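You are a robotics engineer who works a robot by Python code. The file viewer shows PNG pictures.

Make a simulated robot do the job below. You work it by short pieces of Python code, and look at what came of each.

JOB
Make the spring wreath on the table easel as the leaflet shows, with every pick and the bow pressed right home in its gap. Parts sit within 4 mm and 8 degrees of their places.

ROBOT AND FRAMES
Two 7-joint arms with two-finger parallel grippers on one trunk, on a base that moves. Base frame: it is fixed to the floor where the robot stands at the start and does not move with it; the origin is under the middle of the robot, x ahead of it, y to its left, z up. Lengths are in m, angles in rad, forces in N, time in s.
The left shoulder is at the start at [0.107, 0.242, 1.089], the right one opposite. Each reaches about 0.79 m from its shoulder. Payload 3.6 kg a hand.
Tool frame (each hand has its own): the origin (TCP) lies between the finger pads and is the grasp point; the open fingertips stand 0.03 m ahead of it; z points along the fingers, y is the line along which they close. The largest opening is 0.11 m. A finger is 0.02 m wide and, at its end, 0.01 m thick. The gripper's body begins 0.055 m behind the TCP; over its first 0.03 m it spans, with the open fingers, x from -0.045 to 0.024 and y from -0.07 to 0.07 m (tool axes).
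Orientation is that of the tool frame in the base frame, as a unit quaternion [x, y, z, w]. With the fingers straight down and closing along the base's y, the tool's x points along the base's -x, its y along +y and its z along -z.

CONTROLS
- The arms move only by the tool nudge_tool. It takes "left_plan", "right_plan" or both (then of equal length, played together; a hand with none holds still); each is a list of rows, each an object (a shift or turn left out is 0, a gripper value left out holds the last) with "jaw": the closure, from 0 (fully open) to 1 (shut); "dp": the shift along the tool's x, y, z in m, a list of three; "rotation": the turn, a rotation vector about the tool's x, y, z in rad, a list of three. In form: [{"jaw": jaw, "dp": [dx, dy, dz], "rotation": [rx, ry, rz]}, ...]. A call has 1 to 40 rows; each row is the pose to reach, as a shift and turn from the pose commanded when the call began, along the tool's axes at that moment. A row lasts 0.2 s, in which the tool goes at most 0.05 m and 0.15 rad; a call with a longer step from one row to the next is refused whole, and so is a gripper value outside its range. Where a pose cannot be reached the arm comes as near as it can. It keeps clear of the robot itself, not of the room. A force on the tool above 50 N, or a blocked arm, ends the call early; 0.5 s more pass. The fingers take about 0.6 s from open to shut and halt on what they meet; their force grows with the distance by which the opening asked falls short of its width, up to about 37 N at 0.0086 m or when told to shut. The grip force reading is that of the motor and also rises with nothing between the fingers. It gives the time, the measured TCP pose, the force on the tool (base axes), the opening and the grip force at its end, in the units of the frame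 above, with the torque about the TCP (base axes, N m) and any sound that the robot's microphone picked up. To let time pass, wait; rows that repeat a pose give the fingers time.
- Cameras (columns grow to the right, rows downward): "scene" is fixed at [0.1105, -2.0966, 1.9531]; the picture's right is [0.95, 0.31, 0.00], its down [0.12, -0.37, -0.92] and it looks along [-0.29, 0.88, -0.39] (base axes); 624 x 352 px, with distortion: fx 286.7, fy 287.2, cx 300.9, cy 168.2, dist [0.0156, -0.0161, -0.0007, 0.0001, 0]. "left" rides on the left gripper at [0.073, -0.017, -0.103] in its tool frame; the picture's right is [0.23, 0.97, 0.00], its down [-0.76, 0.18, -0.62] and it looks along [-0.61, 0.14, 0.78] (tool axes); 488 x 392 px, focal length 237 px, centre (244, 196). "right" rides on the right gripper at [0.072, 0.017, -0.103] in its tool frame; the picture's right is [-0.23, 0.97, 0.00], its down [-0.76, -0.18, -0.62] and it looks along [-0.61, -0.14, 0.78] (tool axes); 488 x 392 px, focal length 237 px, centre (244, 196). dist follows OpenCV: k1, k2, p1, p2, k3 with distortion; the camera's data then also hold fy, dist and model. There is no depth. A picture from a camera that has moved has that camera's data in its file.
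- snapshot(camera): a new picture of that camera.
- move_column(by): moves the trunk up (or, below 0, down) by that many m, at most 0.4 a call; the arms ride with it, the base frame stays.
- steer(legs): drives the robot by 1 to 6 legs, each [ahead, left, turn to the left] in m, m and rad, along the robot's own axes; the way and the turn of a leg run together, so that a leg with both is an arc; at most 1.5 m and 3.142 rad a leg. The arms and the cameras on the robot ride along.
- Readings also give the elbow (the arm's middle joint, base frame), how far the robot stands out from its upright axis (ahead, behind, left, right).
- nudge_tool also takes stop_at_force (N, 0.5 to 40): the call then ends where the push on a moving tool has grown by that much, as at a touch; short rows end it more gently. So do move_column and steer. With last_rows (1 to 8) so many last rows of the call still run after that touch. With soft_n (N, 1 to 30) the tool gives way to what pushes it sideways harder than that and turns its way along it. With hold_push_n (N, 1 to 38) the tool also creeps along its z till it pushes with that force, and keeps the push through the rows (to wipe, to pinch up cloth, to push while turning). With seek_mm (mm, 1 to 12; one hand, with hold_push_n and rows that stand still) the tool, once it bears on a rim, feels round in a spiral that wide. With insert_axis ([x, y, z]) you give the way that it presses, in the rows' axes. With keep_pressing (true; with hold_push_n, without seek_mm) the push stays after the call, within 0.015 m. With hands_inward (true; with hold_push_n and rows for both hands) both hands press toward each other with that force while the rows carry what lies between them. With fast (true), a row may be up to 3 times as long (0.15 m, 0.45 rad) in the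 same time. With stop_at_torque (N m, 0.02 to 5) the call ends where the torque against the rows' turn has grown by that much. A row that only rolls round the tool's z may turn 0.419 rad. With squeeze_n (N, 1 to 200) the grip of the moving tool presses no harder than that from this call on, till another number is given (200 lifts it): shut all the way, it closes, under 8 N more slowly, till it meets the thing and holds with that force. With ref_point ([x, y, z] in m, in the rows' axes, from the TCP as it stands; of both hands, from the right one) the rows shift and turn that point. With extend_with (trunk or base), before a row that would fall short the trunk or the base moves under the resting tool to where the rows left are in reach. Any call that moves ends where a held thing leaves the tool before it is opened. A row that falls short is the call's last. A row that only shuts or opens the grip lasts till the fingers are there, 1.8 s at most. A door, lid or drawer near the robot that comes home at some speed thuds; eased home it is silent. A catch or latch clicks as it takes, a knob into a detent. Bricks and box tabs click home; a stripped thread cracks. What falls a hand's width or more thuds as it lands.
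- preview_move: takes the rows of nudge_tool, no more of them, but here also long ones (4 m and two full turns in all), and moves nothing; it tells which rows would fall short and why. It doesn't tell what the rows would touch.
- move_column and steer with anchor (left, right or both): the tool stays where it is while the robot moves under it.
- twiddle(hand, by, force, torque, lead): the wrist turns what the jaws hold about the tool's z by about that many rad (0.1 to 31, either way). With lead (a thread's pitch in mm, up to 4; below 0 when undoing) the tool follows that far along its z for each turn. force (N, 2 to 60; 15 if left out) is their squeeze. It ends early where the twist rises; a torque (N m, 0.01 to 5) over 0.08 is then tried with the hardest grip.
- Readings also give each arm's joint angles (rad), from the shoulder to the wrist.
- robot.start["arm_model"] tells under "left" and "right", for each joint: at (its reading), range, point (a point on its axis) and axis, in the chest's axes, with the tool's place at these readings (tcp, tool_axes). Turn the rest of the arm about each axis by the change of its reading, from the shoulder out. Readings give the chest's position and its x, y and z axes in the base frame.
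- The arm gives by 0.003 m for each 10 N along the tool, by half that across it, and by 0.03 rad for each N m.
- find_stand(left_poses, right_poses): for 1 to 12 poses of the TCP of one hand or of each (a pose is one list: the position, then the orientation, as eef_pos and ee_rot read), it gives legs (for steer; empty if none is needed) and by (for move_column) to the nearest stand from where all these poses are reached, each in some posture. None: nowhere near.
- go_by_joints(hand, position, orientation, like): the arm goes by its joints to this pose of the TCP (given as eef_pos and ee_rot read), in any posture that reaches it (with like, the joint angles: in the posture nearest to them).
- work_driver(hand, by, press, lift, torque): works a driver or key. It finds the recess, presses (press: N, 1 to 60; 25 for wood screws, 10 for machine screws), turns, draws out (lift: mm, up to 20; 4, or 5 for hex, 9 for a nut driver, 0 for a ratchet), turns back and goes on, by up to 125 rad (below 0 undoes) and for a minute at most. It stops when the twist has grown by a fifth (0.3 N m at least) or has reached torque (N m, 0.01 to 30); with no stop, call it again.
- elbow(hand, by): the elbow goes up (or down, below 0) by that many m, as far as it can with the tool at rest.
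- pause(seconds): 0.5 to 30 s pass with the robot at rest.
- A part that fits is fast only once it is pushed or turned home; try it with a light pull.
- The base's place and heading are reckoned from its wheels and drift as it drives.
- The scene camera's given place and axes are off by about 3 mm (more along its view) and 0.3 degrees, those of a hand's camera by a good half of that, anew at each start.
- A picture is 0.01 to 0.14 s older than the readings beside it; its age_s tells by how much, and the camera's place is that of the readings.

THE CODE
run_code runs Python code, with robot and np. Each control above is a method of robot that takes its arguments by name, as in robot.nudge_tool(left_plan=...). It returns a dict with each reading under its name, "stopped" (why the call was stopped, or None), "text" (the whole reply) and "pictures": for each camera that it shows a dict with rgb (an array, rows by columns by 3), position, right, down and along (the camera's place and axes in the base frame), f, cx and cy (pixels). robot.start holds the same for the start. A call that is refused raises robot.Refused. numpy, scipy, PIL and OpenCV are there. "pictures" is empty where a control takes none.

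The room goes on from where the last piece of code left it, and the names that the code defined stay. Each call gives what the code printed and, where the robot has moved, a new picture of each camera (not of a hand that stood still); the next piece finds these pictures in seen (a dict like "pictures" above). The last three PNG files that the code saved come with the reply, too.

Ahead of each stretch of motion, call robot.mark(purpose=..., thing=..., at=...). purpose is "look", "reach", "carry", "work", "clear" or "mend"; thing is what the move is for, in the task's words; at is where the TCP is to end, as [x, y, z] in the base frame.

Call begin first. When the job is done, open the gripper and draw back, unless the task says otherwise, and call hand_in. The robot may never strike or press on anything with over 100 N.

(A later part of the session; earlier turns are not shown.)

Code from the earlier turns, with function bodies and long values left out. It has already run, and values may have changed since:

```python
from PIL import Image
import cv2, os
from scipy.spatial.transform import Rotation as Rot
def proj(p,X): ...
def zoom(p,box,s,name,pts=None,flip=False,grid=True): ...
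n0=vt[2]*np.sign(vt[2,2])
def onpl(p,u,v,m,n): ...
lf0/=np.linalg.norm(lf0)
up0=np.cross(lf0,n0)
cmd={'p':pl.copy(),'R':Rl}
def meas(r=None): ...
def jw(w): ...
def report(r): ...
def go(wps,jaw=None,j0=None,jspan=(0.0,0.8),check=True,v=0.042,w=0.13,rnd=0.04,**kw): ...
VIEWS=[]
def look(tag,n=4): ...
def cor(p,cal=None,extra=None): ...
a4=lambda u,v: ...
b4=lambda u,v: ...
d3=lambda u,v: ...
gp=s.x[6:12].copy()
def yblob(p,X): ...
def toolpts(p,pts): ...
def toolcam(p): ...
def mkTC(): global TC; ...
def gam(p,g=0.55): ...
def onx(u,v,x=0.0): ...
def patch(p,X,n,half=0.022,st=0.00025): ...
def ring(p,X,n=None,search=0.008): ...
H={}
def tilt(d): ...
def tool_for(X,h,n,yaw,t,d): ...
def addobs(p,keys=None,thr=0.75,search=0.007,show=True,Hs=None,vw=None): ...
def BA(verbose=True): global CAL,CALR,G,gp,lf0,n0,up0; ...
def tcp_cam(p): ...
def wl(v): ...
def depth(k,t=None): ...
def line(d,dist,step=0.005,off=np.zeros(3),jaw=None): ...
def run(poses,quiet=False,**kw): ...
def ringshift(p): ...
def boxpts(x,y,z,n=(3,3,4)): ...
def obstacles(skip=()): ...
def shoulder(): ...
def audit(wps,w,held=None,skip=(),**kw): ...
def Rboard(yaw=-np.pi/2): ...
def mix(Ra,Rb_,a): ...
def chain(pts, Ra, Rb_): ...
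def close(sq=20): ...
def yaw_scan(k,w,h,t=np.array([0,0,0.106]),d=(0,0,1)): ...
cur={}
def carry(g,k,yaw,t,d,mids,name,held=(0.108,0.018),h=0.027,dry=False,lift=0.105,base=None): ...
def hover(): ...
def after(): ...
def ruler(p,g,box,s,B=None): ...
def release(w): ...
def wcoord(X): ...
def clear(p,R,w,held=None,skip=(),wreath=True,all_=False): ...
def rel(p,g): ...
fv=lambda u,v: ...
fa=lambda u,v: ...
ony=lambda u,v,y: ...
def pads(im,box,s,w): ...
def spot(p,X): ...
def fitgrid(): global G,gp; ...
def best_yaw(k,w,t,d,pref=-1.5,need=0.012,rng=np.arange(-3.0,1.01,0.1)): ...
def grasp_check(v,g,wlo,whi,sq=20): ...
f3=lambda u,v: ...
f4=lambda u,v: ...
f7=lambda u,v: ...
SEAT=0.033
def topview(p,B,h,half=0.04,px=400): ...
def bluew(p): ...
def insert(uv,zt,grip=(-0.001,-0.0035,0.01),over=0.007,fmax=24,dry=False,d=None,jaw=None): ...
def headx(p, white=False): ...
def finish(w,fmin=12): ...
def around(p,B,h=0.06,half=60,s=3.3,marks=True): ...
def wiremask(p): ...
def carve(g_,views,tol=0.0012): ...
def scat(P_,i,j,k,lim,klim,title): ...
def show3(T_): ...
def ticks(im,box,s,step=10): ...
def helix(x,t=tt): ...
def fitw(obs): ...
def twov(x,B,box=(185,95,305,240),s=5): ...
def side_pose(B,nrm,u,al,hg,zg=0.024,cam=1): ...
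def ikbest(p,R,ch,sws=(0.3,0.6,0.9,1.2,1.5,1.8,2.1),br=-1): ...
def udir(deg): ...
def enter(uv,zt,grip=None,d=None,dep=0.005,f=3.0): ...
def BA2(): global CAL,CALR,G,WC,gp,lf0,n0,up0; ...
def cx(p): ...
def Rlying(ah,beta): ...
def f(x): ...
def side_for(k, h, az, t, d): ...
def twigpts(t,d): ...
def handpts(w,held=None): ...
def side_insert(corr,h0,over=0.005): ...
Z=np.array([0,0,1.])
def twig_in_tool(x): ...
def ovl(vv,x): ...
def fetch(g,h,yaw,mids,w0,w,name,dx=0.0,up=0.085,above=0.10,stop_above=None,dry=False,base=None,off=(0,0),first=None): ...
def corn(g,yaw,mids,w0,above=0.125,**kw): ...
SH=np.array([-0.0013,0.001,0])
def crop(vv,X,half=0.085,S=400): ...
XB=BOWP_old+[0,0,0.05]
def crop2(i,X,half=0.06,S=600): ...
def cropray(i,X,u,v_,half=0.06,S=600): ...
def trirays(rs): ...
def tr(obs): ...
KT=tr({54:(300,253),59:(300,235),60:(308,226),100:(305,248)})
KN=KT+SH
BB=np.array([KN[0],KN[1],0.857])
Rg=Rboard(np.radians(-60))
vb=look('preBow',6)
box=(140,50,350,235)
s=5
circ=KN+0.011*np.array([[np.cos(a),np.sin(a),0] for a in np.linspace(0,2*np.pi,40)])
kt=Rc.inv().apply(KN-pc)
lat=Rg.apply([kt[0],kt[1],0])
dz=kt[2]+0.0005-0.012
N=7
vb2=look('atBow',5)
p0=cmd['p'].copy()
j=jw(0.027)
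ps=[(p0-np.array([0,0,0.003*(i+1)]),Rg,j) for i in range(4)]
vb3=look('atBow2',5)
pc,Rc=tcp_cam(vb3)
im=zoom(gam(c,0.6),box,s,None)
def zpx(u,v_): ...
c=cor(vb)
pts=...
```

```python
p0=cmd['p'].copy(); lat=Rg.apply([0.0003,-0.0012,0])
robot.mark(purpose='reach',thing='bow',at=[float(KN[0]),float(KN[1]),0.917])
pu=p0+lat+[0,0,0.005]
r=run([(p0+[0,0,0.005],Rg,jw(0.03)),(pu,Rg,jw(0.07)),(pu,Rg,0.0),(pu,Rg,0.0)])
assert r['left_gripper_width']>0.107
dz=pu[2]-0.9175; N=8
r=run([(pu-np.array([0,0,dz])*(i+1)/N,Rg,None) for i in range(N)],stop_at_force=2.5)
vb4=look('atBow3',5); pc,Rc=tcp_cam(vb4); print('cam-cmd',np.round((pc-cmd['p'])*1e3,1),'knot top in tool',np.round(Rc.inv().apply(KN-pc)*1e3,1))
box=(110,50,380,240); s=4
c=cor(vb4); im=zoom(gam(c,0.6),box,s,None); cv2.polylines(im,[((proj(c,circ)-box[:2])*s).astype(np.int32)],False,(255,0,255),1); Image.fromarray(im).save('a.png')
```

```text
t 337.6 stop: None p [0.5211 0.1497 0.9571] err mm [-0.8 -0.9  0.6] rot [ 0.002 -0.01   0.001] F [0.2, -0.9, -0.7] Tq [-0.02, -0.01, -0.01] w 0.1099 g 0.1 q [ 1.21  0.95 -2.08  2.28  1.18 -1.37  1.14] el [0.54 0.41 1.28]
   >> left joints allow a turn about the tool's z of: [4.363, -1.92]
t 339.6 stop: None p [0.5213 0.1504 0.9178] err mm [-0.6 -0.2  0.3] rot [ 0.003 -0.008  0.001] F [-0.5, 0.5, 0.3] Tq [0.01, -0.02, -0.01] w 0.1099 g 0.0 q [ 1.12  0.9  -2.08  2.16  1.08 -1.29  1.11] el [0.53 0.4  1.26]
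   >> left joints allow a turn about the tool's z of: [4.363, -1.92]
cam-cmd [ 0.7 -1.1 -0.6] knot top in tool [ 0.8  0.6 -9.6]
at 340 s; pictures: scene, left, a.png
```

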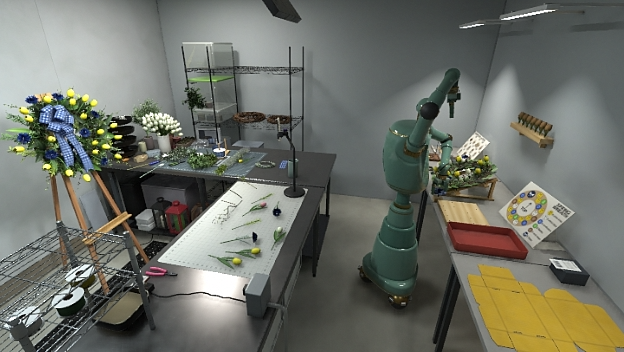

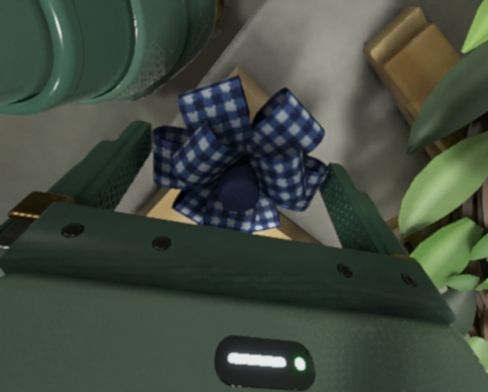

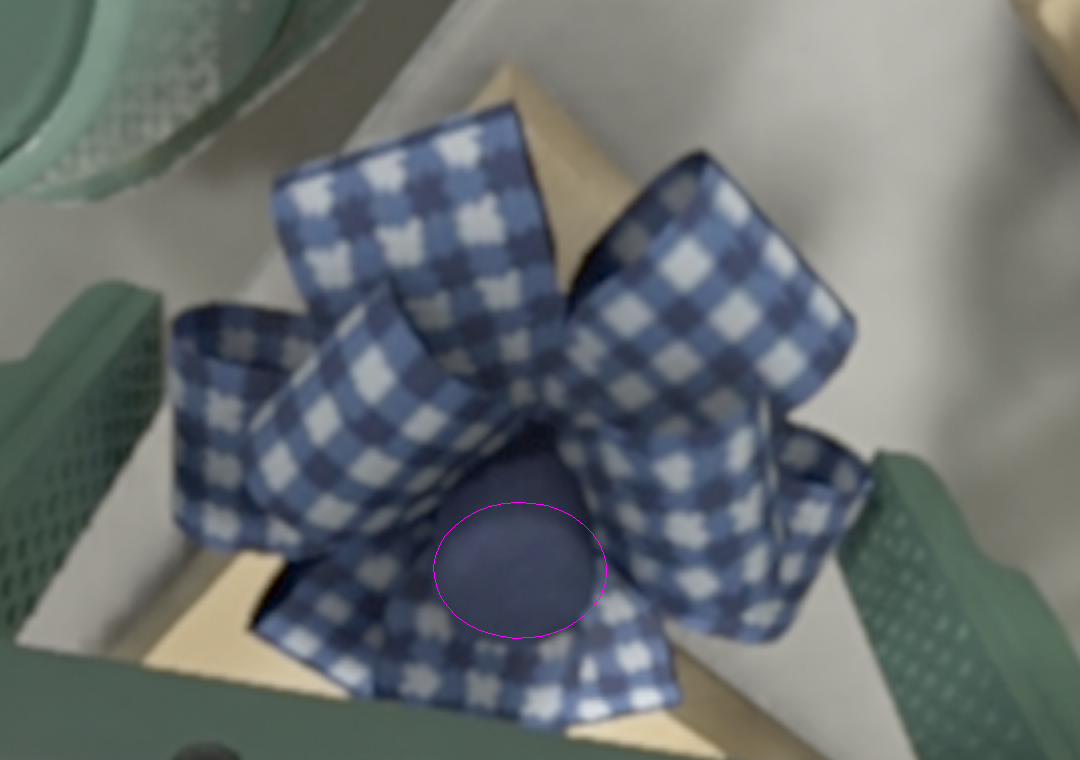

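```python
r=run([(cmd['p'].copy(),Rg,jw(0.091))],squeeze_n=18)
vb5=look('gBow',5); pc,Rc=tcp_cam(vb5); print('cam-cmd',np.round((pc-cmd['p'])*1e3,1),'knot top in tool',np.round(Rc.inv().apply(KN-pc)*1e3,1))
c=cor(vb5); im=zoom(gam(c,0.6),box,s,None); cv2.polylines(im,[((proj(c,circ)-box[:2])*s).astype(np.int32)],False,(255,0,255),1); Image.fromarray(im).save('a.png')
```

```text
t 340.9 stop: None p [0.5211 0.15   0.9182] err mm [-0.8 -0.6  0.7] rot [ 0.003 -0.008  0.002] F [-0.4, 0.1, 1.8] Tq [0.04, 0.03, -0.01] w 0.0926 g 6.4 q [ 1.12  0.9  -2.08  2.16  1.09 -1.29  1.11] el [0.53 0.4  1.26]
   >> left joints allow a turn about the tool's z of: [4.363, -1.92]
cam-cmd [ 0.2 -0.5 -0. ] knot top in tool [ 0.1  0.6 -9.1]
at 341 s; pictures: scene, left, a.png
```

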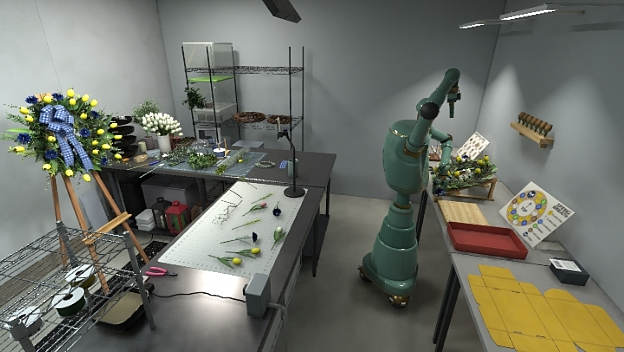

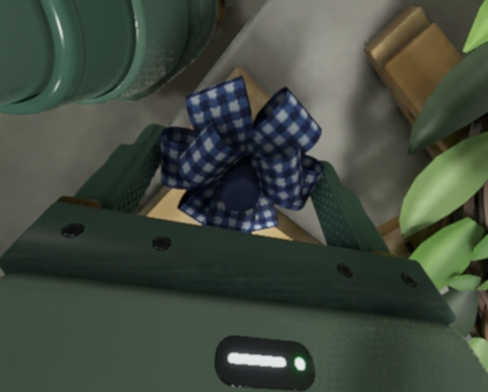

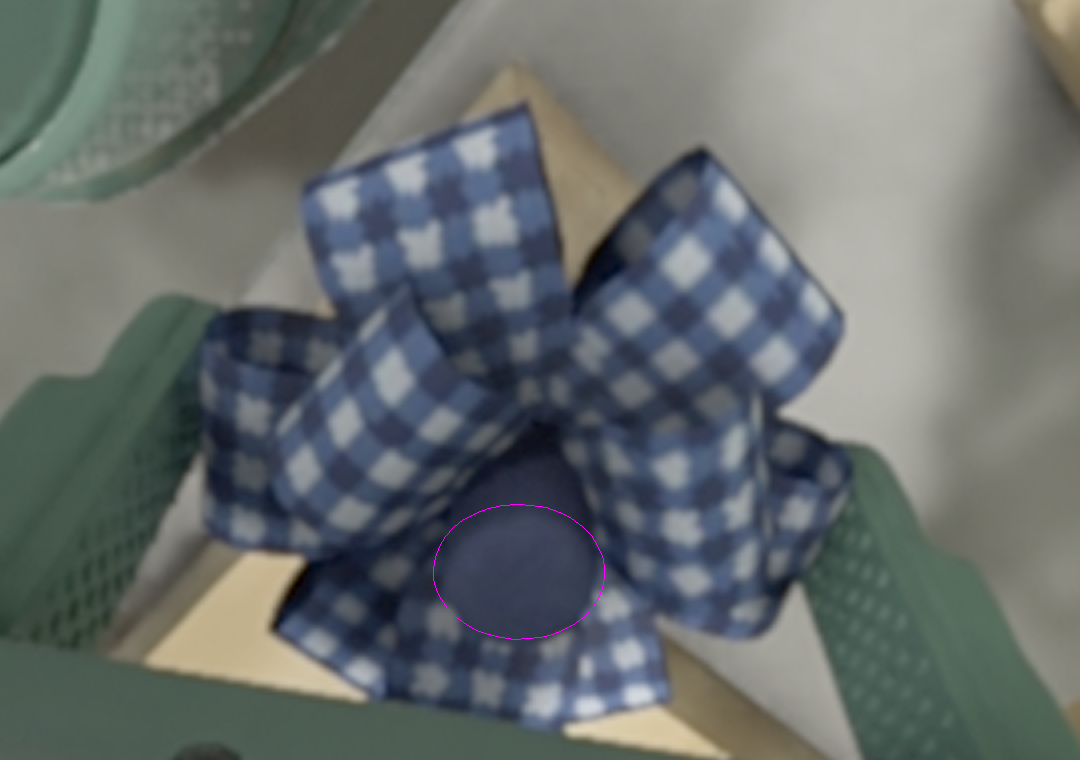

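```python
r=run([(cmd['p'].copy(),Rg,jw(0.080))]*2,squeeze_n=18)
vb6=look('gBow2',5); pc,Rc=tcp_cam(vb6); print('cam-cmd',np.round((pc-cmd['p'])*1e3,1),'knot top in tool',np.round(Rc.inv().apply(KN-pc)*1e3,1))
c=cor(vb6); im=zoom(gam(c,0.6),box,s,None); cv2.polylines(im,[((proj(c,circ)-box[:2])*s).astype(np.int32)],False,(255,0,255),1); Image.fromarray(im).save('a.png')
```

```text
t 341.8 stop: None p [0.5213 0.1505 0.9182] err mm [-0.6 -0.1  0.7] rot [ 0.002 -0.001 -0.   ] F [0.0, -0.1, 1.6] Tq [-0.03, 0.01, -0.01] w 0.0821 g 8.7 q [ 1.12  0.9  -2.08  2.16  1.09 -1.28  1.1 ] el [0.54 0.4  1.26]
   >> left joints allow a turn about the tool's z of: [4.363, -1.92]
cam-cmd [1.  0.1 0.9] knot top in tool [-0.  -0.4 -8.2]
at 342 s; pictures: scene, left, a.png
```

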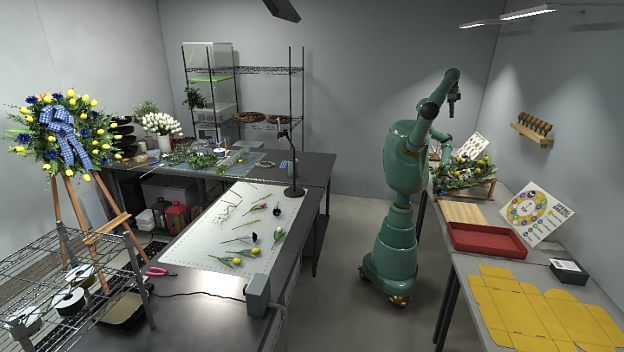

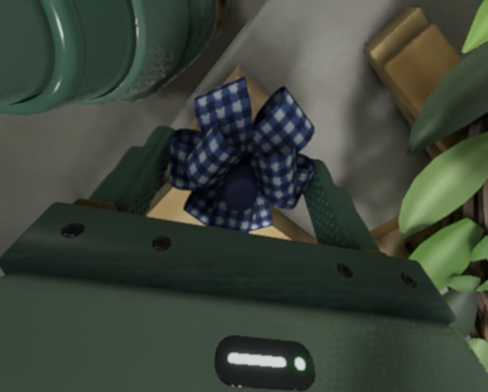

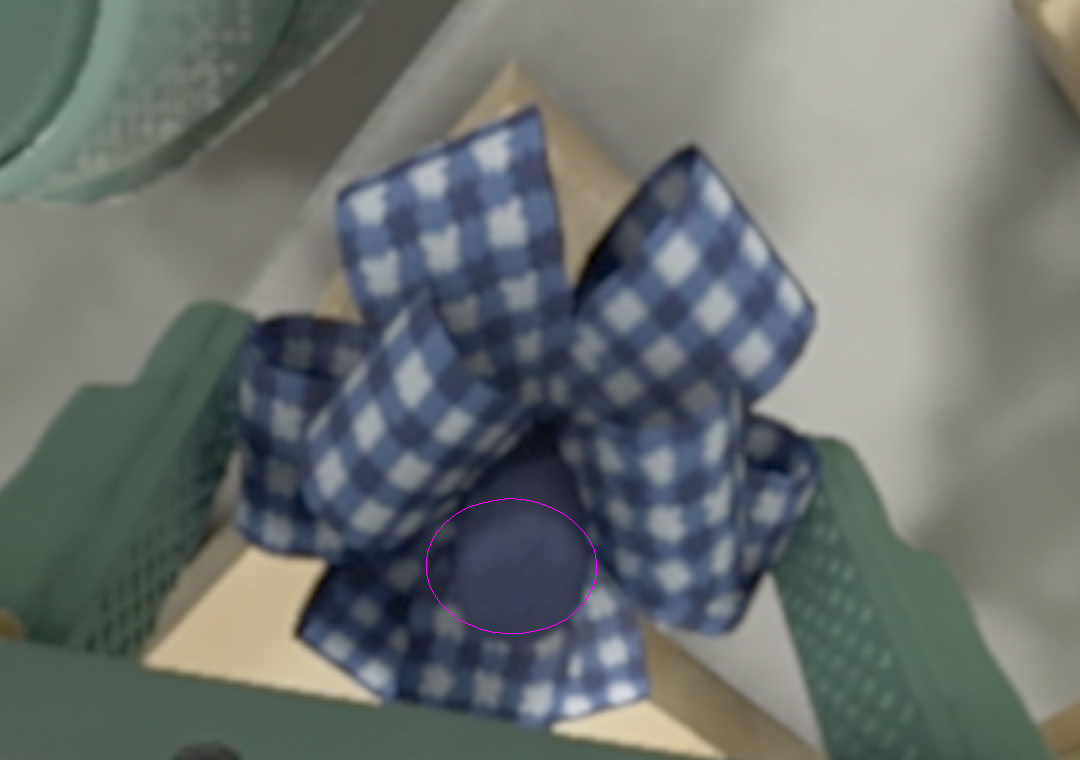

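```python
def onZ(o,d,z): return o+d*(z-o[2])/d[2]
A1=onZ(*cropray(54,XB,180,585),0.8567)+SH; A2=onZ(*cropray(59,XB,145,568),0.8567)+SH; B1=onZ(*cropray(54,XB,452,548),0.8567)+SH
Bs=[onpl(cor(x),110+u/4,50+w_/4,np.array([0,0,0.8567]),Z) for x,(u,w_) in ((vb4,(510,61)),(vb5,(514,61)),(vb6,(513,60)))]
Rb=Rot.from_euler('z',gp[3])
for n_,X in [('A1',A1),('A2',A2),('B1',B1)]+[('B',x) for x in Bs]: print(n_,np.round(Rb.inv().apply(X-KN)[:2]*1e3,1))
tW=np.array([0.0003,0.0004,0.0885]); dW_=np.array([0,0,1.])
bowpts=np.array([[0.052*np.cos(a),0.052*np.sin(a),z] for a in np.arange(12)*np.pi/6 for z in (0.0,0.03)]+[[0,0,z] for z in (0.04,0.06,0.075,0.09)])
yb=gp[3]+np.radians(-60)
ph,Rh=tool_for(H['bow']-0.0005*up0,0.024,n0,yb,tW,dW_); print(Rh.apply(Rg.inv().apply(Rb.apply([0,1,0]))),lf0)
p0=cmd['p'].copy()
wps=[(p0+[0,0,0.05],Rg)]+chain([p0+[0.008,-0.012,0.11],np.array([0.60,0.10,1.185]),np.array([0.71,0.37,1.24]),ph+0.06*n0],Rg,Rh)+[(ph,Rh)]
bow_home=False
audit(wps,0.082,held=bowpts,rnd=0.03); go(wps,check='only',rnd=0.03)
```

```text
A1 [30.1 33.1]
A2 [28.5 31. ]
B1 [-28.9  31.2]
B [-32.6  32.3]
B [-32.7  33. ]
B [-32.1  33.6]
[-0.0799  0.9968  0.0005] [-0.0811  0.9967  0.    ]
21 rows; wrist-shoulder 0.258 0.5 clear [(0.018, 'wreath')]
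21 every row is in reach
at 342 s; pictures: scene
```

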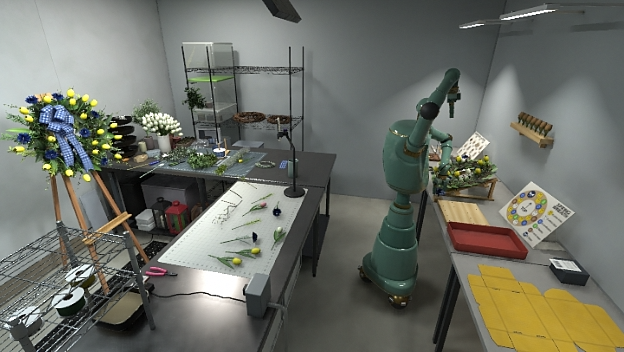

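```python
pk=np.array([0.549,0.116,1.04])
robot.mark(purpose='carry',thing='bow',at=(ph-0.057*n0).tolist())
r=go([(p0+[0,0,0.055],Rg),(pk,Rg)],rnd=0.02,v=0.03)
vb7=look('upBow',6); c=cor(vb7)
print(proj(c,BB))
a=zoom(gam(cor(vb6),0.6),(130,0,350,240),2.7,None); b=zoom(gam(c,0.6),(130,0,350,240),2.7,None,pts={'B':BB})
Image.fromarray(np.hstack([a,b])).save('a.png')
x=spot(c,BB); print(None if x is None else np.round(Rg.inv().apply(x-BB)*1e3,1))
```

```text
t 343.0 stop: stopped in row 4 (left hand): the held thing left the tool; the commanded pose is now the measured one p [0.5222 0.151  0.9617] err mm [-7.   9.8  4.6] rot [-0.001 -0.002 -0.   ] F [0.0, 0.3, -0.5] Tq [0.01, -0.03, 0.04] w 0.0798 g 1.7 q [ 1.21  0.96 -2.05  2.29  1.2  -1.39  1.13] el [0.54 0.41 1.28]
   >> left joints allow a turn about the tool's z of: [4.363, -1.92]
   >> stopped in row 4 (left hand): the held thing left the tool; the commanded pose is now the measured one
[240.4724 113.4397]
[-0.2  1.9  0. ]
at 343 s; pictures: scene, left, a.png
```

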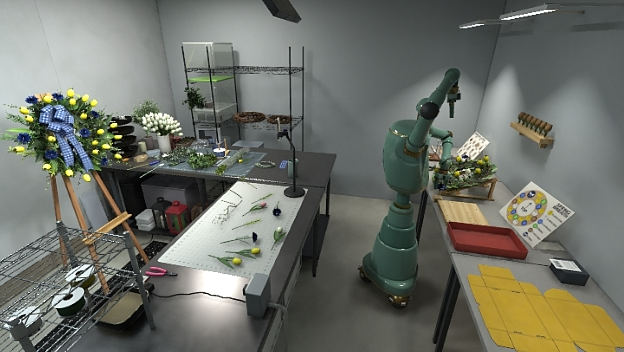

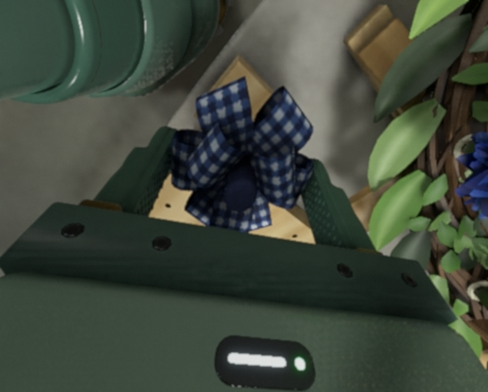

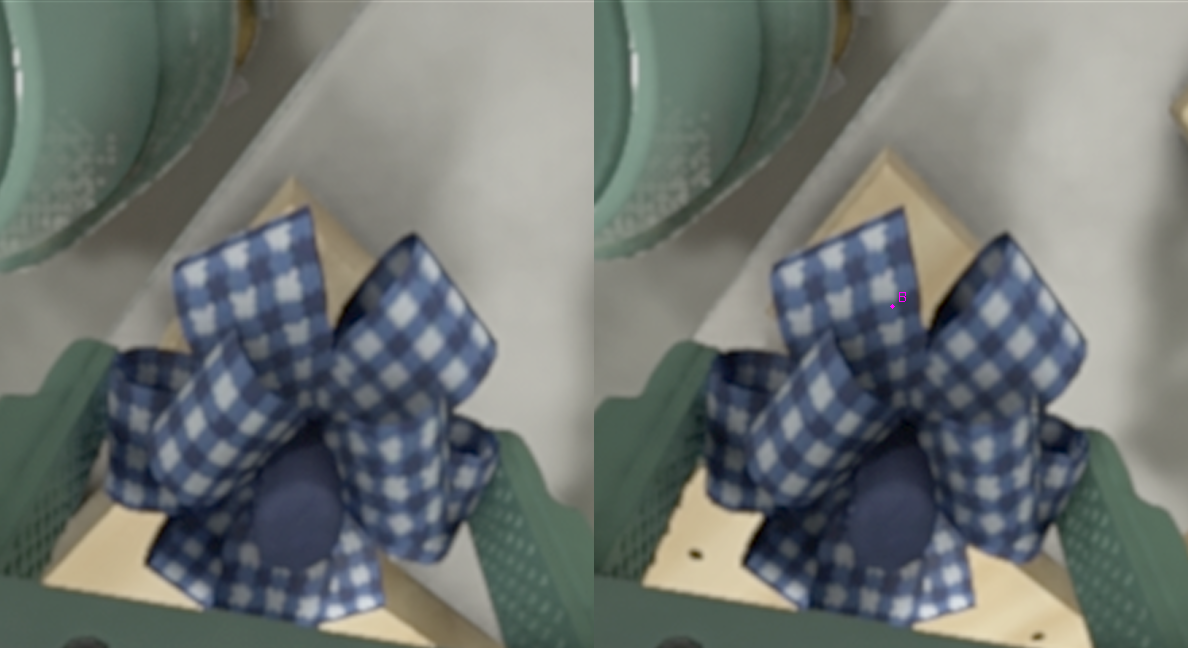

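```python
cmd['p'],cmd['R']=meas(); pc,Rc=tcp_cam(vb7); print(np.round((pc-cmd['p'])*1e3,1))
cmd['p']=(cmd['p']+pc)/2; cmd['R']=Rg
robot.mark(purpose='mend',thing='bow, firmer hold',at=cmd['p'].tolist())
r=run([(cmd['p'].copy(),Rg,jw(0.063))]*4,squeeze_n=14)
vb8=look('gBow3',5)
Image.fromarray(np.hstack([zoom(gam(cor(x),0.6),(130,50,350,240),2.7,None) for x in (vb7,vb8)])).save('a.png')
```

```text
[ 1.  -1.   0.5]
t 344.8 stop: None p [0.523  0.1502 0.961 ] err mm [ 0.3 -0.3 -1. ] rot [ 0.002 -0.001 -0.   ] F [-0.7, -0.2, -0.6] Tq [0.0, -0.03, 0.01] w 0.0708 g 8.5 q [ 1.2   0.96 -2.05  2.29  1.2  -1.39  1.13] el [0.54 0.41 1.28]
   >> left joints allow a turn about the tool's z of: [4.363, -1.92]
at 345 s; pictures: scene, left, a.png
```

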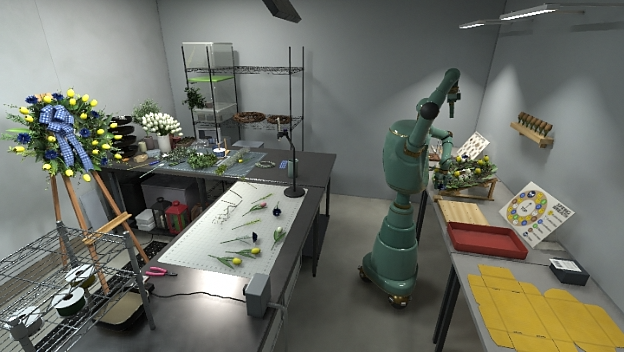

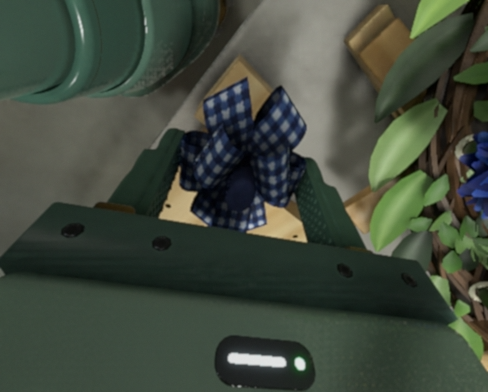

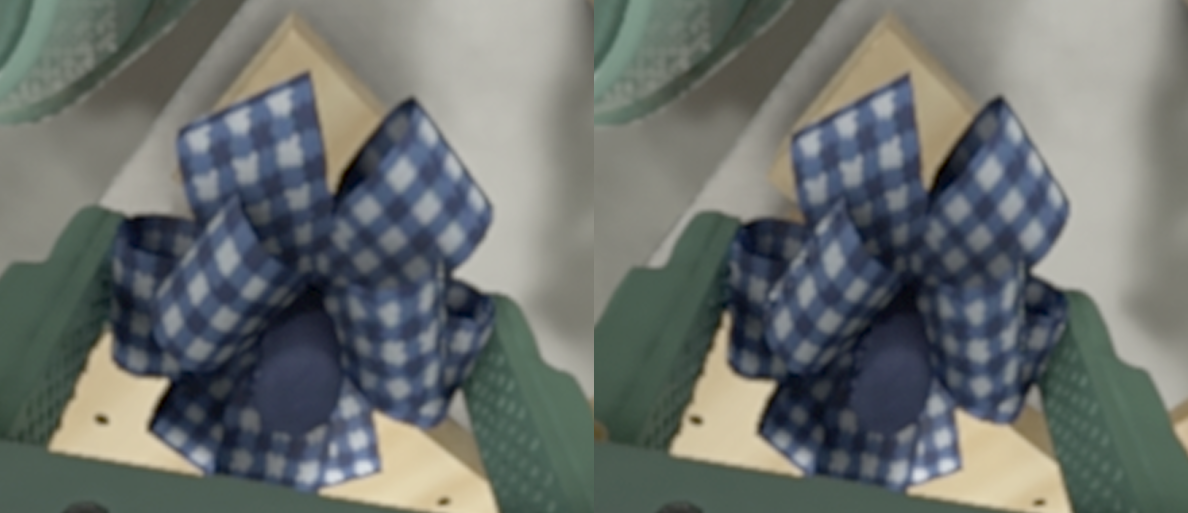

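```python
robot.mark(purpose='carry',thing='bow',at=(ph-0.057*n0).tolist())
r=go([(cmd['p']+[0.003,-0.004,0.025],Rg),(pk,Rg)],rnd=0.02,v=0.03)
vb9=look('upBow2',6); c=cor(vb9)
print(proj(c,BB))
a=zoom(gam(cor(vb8),0.6),(130,0,350,240),2.7,None); b=zoom(gam(c,0.6),(130,0,350,240),2.7,None,pts={'B':BB})
Image.fromarray(np.hstack([a,b])).save('a.png')
x=spot(c,BB); print(None if x is None else np.round(Rg.inv().apply(x-BB)*1e3,1))
```

```text
t 346.4 stop: None p [0.5481 0.1153 1.0399] err mm [-0.9 -0.7 -0.1] rot [-0.003 -0.005  0.002] F [0.2, 0.6, 1.4] Tq [0.03, 0.01, -0.01] w 0.0644 g 5.4 q [ 1.42  0.89 -1.96  2.38  1.54 -1.54  1.21] el [0.56 0.39 1.32]
   >> left joints allow a turn about the tool's z of: [4.189, -1.745]
[249.6217  43.715 ]
[-2.3  0.3  0. ]
at 346 s; pictures: scene, left, a.png
```

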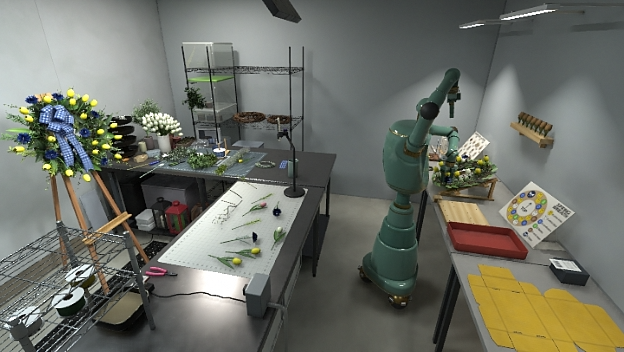

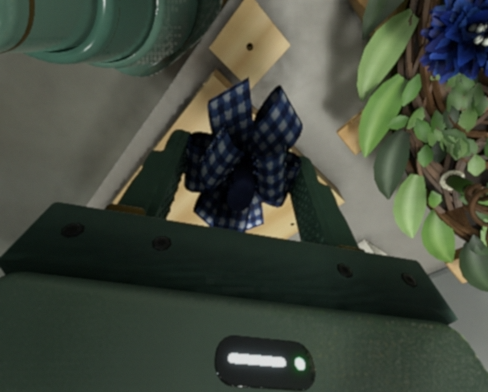

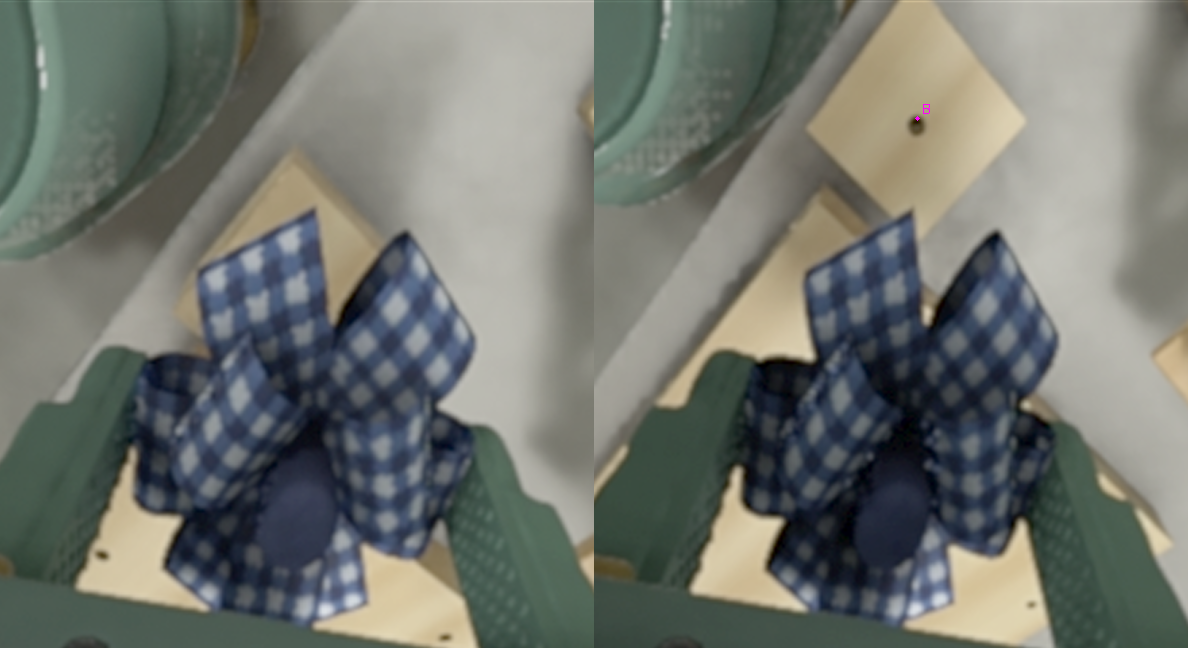

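```python
def ruled(vv,box,s,g_=0.8):
    im=zoom(gam(cor(vv),g_),box,s,None).astype(float); lo,hi=np.percentile(im,[35,99]); im=np.clip((im-lo)/(hi-lo)*255,0,255).astype(np.uint8).copy()
    for u in range(box[0]+5,box[2],5): cv2.line(im,((u-box[0])*s,0),((u-box[0])*s,8),(255,0,0),1); cv2.putText(im,str(u),((u-box[0])*s-12,20),0,0.38,(255,0,0),1)
    for w_ in range(box[1]+5,box[3],5): cv2.line(im,(0,(w_-box[1])*s),(8,(w_-box[1])*s),(255,0,0),1); cv2.putText(im,str(w_),(10,(w_-box[1])*s+4),0,0.38,(255,0,0),1)
    return im
Image.fromarray(np.vstack([np.hstack([ruled(vb6,(210,55,270,105),10),ruled(vb8,(190,45,290,125),6)[:480].repeat(1,0).tolist() and np.pad(ruled(vb8,(190,45,290,125),6),((0,20),(0,0),(0,0)))]),np.pad(ruled(vb9,(200,0,300,95),6),((0,0),(0,600),(0,0)))])).save('a.png')
```

```text
at 346 s; pictures: a.png
```

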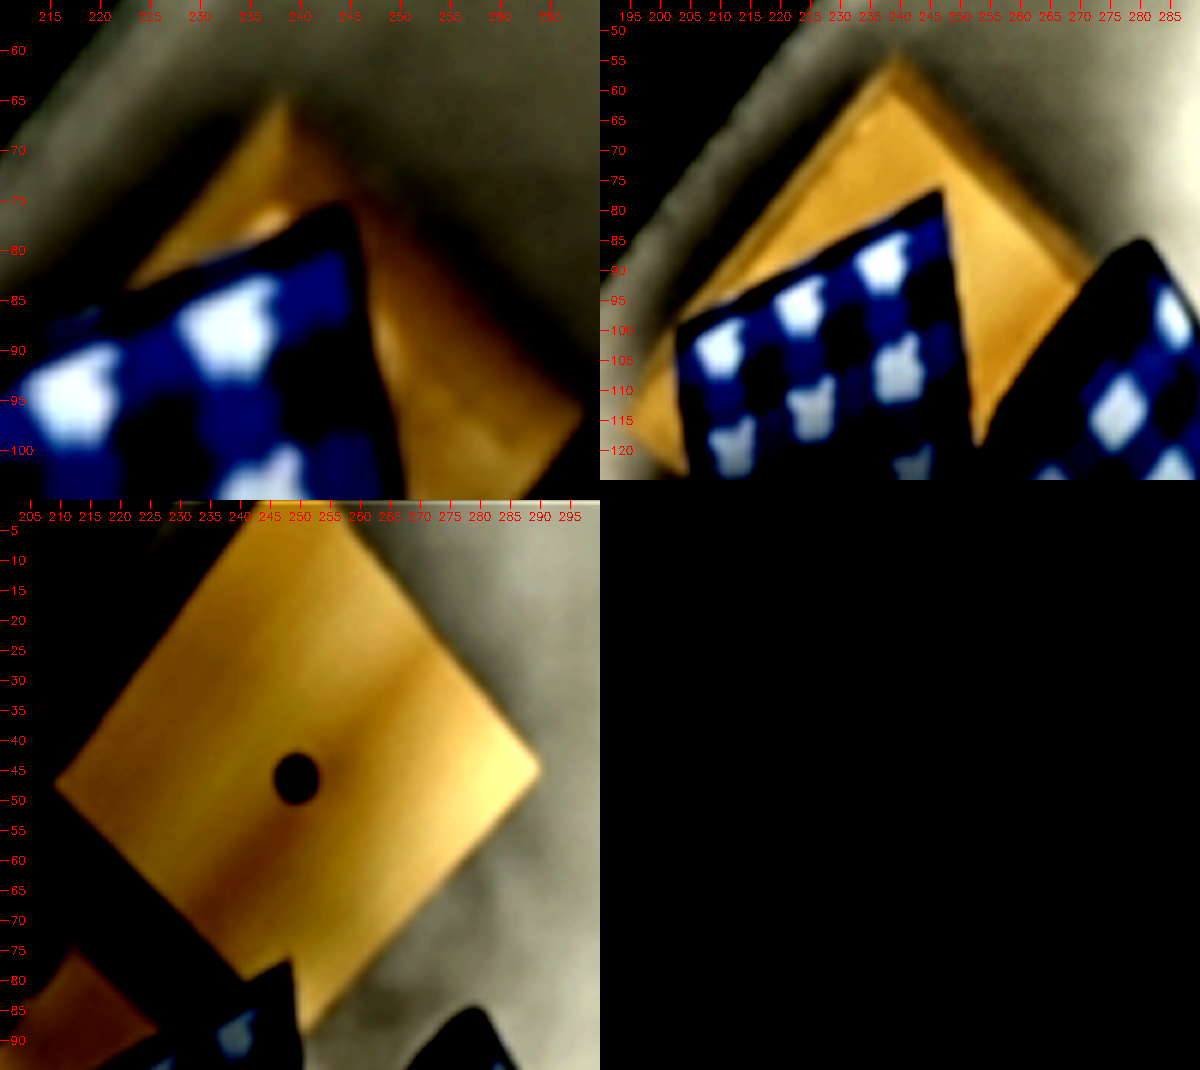

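```python
c9=cor(vb9); P=lambda c,u,w_: onpl(c,u,w_,np.array([0,0,0.8567]),Z)
Lc,Rc_,Ho=P(c9,208.8,47.2),P(c9,290.5,44.5),P(c9,249.3,46.3)
print('side',np.linalg.norm(Lc-Rc_)/np.sqrt(2),'hole-centre',np.round((Ho-(Lc+Rc_)/2)*1e3,1))
hd=(Lc-Rc_)/2; o1=np.cross(Z,hd); o1=o1 if o1@Rg.apply([1,0,0])>0 else -o1; print(o1)
for nm,vv,uv in (('vb6',vb6,(237.7,75.0)),('vb8',vb8,(238.7,59.3))):
    c=cor(vv); pc,Rc=tcp_cam(vv); X=P(c,*uv)-o1; print(nm,'hole in tool',np.round(Rc.inv().apply(X-pc)*1e3,1),'hole-KN',np.round(Rg.inv().apply(X-KN)*1e3,1))
for nm,uv in (('vb6',(110+523/4,50+570/4)),): print('knot',np.round(onpl(TC,uv[0],uv[1],np.array([0,0,-0.0087]),Z)*1e3,1))
Image.fromarray(np.hstack([zoom(gam(cor(x),0.5),(205,150,275,225),8,None,pts=[proj(TC,np.array([0,0,-0.0087]))]) for x in (vb6,vb9)])).save('a.png')
```

```text
side 0.06002567696639659 hole-centre [ 0.1 -0.4  0. ]
[-0.0323  0.0276 -0.    ]
vb6 hole in tool [-1.5  0.3 61.7] hole-KN [-1.5  0.8 69.9]
vb8 hole in tool [  0.7  -0.3 104.5] hole-KN [ 0.3 -0.1 69.9]
knot [ 0.8  1.  -8.7]
at 346 s; pictures: a.png
```

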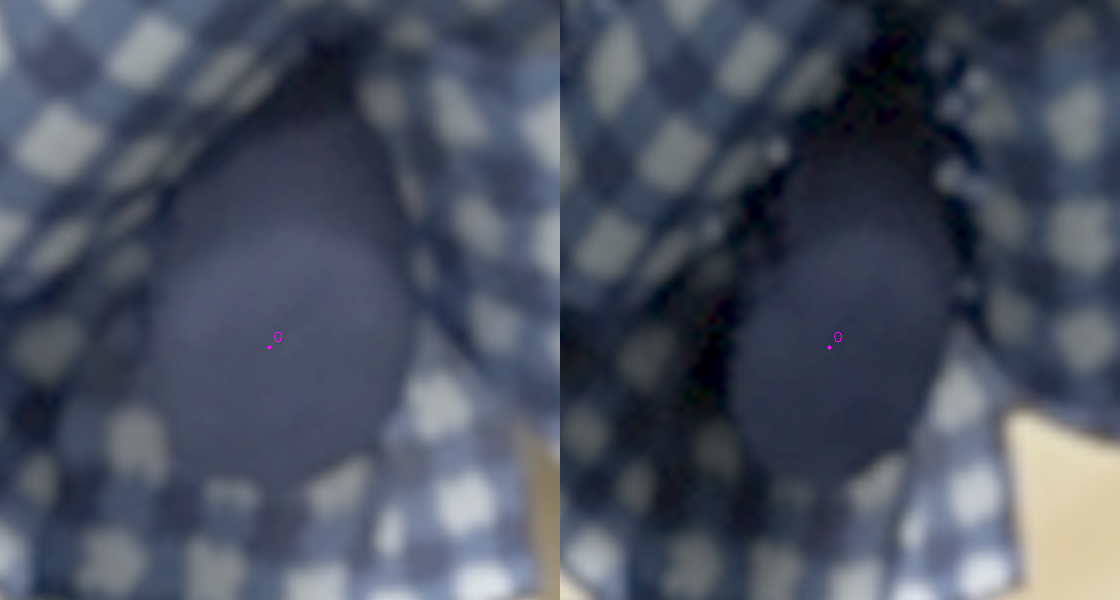

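```python
tW=np.array([-0.0016,0.0002,0.0885]); dW_=np.array([-0.015,-0.004,1.]); dW_/=np.linalg.norm(dW_)
HB=H['bow']-0.0006*up0
ph,Rh=tool_for(HB,0.022,n0,yb,tW,dW_)
wps=chain([cmd['p'].copy(),np.array([0.605,0.10,1.185]),np.array([0.71,0.37,1.24]),ph+0.06*n0],Rg,Rh)[1:]+[(ph,Rh)]
audit(wps,0.066,held=bowpts,rnd=0.03)
r=go(wps,rnd=0.03,v=0.036); cur.update(k='bow',yaw=yb,t=tW,d=dW_,name='bow')
v=look('hbow',6); cur['v']=v; pc,Rc=tcp_cam(v); print('cam-cmd',wl(pc-cmd['p']),'tip',wl(pc+Rc.apply(tW)-HB),wl(meas()[0]+meas()[1].apply(tW)-HB),ringshift(v))
Image.fromarray(np.hstack([zoom(gam(cor(vb9),0.6),(150,40,330,240),3.3,None),zoom(gam(cor(v),0.6),(150,40,330,240),3.3,None,pts={'H':HB})])).save('b.png')
zoom(gam(cor(v),0.7),(0,0,488,250),2.4,'a.png',pts={k:H[k] for k in H});
```

```text
18 rows; wrist-shoulder 0.271 0.499 clear [(0.016, 'wreath')]
t 351.2 stop: None p [0.7875 0.5109 1.1493] err mm [-1.7  0.3  1.5] rot [-0.001 -0.006 -0.002] F [-0.9, -0.2, -0.2] Tq [0.0, 0.01, -0.03] w 0.0644 g 5.8 q [ 1.64  1.47 -1.79  1.4   1.83 -1.16 -0.55] el [0.43 0.49 1.37]
   >> left joints allow a turn about the tool's z of: [2.443, -3.491]
cam-cmd [-0.7  1.5  1. ] tip [-0.5  1.5 23. ] [-0.4  0.2 24. ] {}
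at 351 s; pictures: scene, left, b.png, a.png
```

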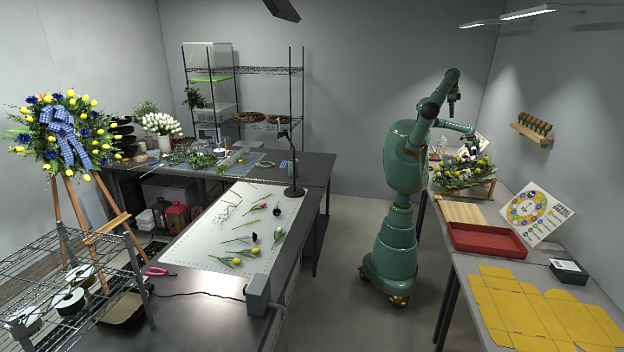

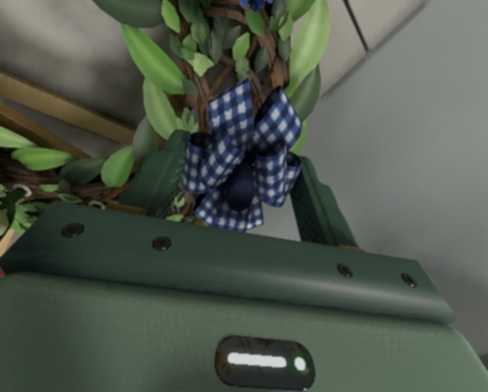

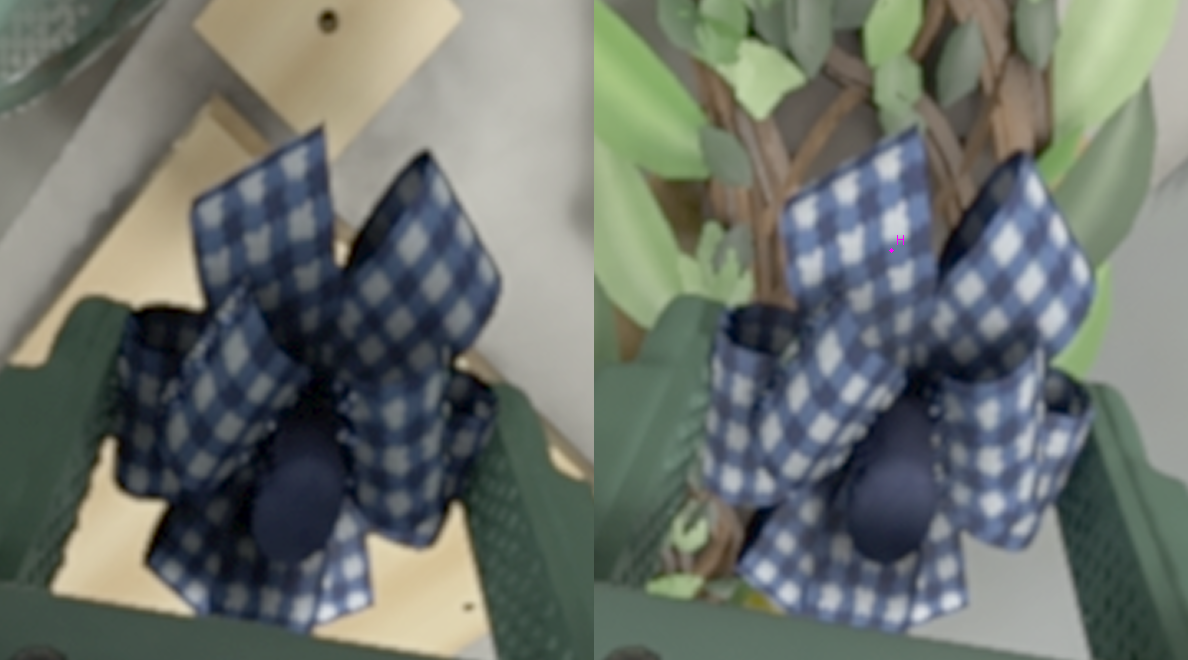

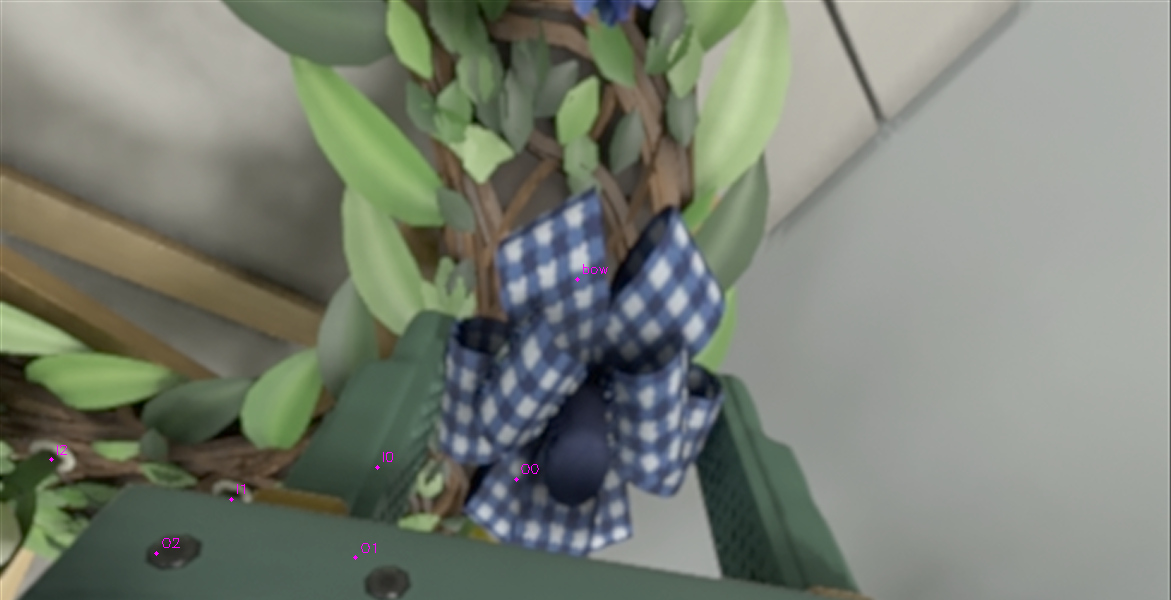

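```python
p0=cmd['p'].copy(); R=cmd['R']; lat=0.0004*up0-0.0007*lf0; L_=0.0235+0.009; N=7
ps=[(p0+lat*min(1,(i+1)/2)-n0*L_*(i+1)/N,R,None) for i in range(N)]
robot.mark(purpose='work',thing='bow into its gap',at=(ps[-1][0]-0.024*n0).tolist())
r=run(ps,stop_at_force=2.5,quiet=True)
if r['stopped']: cmd['p']=ps[-1][0]+n0*((meas(r)[0]-ps[-1][0])@n0)
report(r); print('tip',depth('bow',tW),'F',wl(np.array(r['left_ft_force']))/1e3)
if not r['stopped']:
    dep=-depth('bow',tW)[2]/1e3
    r=run(line(-n0,SEAT-dep+0.003),stop_at_force=5.5)
after()
Image.fromarray(np.hstack([zoom(gam(cor(x),0.6),(150,40,330,240),3.3,None,pts={'H':HB}) for x in (cur['v'],VIEWS[-1])])).save('b.png')
```

```text
t 353.6 stop: None p [0.8011 0.5106 1.1196] err mm [-1.7 -0.4  1.3] rot [-0.002 -0.003 -0.001] F [1.1, 0.7, -0.9] Tq [0.05, 0.02, 0.04] w 0.0644 g 5.0 q [ 1.57  1.4  -1.81  1.31  1.83 -1.05 -0.6 ] el [0.44 0.49 1.37]
   >> left joints allow a turn about the tool's z of: [2.269, -3.491]
tip [-1.  -1.2 -8.6] F [ 0.6871  0.6085 -1.2914]
t 355.1 stop: stopped in row 5 (left hand): the force on the tool changed by as much as was asked; the commanded pose now lies on the row's line, as far along as the tool got p [0.8068 0.5102 1.1071] err mm [-0.8 -1.2 -0.4] rot [-0.002  0.002 -0.003] F [-0.1, -0.9, -1.8] Tq [-0.06, 0.11, -0.02] w 0.0645 g 5.8 q [ 1.54  1.37 -1.81  1.26  1.85 -1.01 -0.63] el [0.46 0.48 1.36]
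   >> left joints allow a turn about the tool's z of: [2.269, -3.665]
   >> stopped in row 5 (left hand): the force on the tool changed by as much as was asked; the commanded pose now lies on the row's line, as far along as the tool got
depth mm 22.0 22.3 F [-0.9 -0.9 -1.6] rings {}
at 355 s; pictures: scene, left, b.png
```

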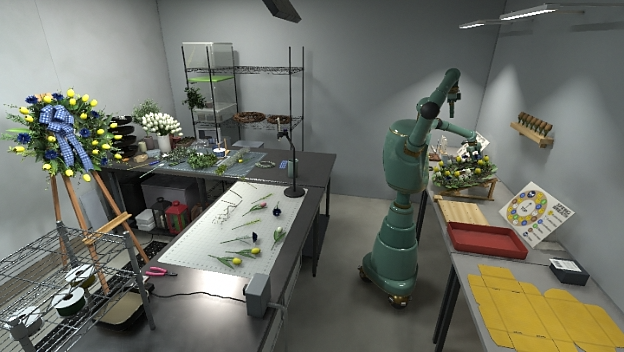

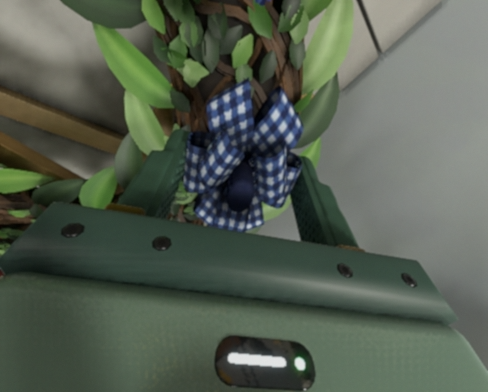

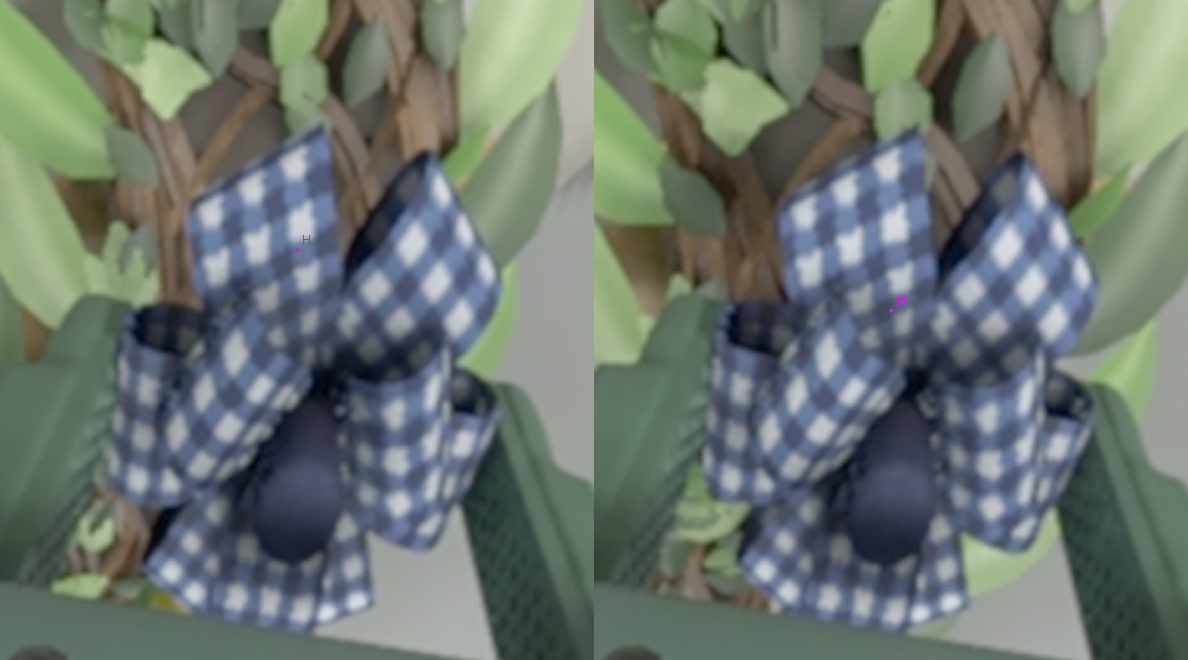

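```python
p0=cmd['p'].copy(); R=cmd['R']
p1=p0-0.0005*n0
robot.mark(purpose='clear',thing='bow loops',at=(p1+0.045*n0).tolist())
r=run([(p1,R,0.0)],squeeze_n=200)
assert r['left_gripper_width']>0.107
va=look('obow',4); pc,Rc=tcp_cam(va)
im1=zoom(gam(cor(va),0.6),(130,40,350,240),2.7,None,pts=[proj(TC,np.array([0,0,-0.0087]))])
Image.fromarray(np.hstack([zoom(gam(cor(vb4),0.6),(130,40,350,240),2.7,None,pts=[proj(TC,np.array([0,0,-0.0087]))]),im1])).save('b.png')
```

```text
t 355.7 stop: None p [0.8065 0.5102 1.1071] err mm [-1.3 -1.2  0.1] rot [-0.001 -0.007  0.004] F [-0.1, 0.0, -0.5] Tq [-0.01, -0.03, -0.03] w 0.1095 g 0.1 q [ 1.54  1.38 -1.81  1.27  1.83 -1.   -0.62] el [0.45 0.48 1.36]
   >> left joints allow a turn about the tool's z of: [2.269, -3.665]
at 356 s; pictures: scene, left, b.png
```

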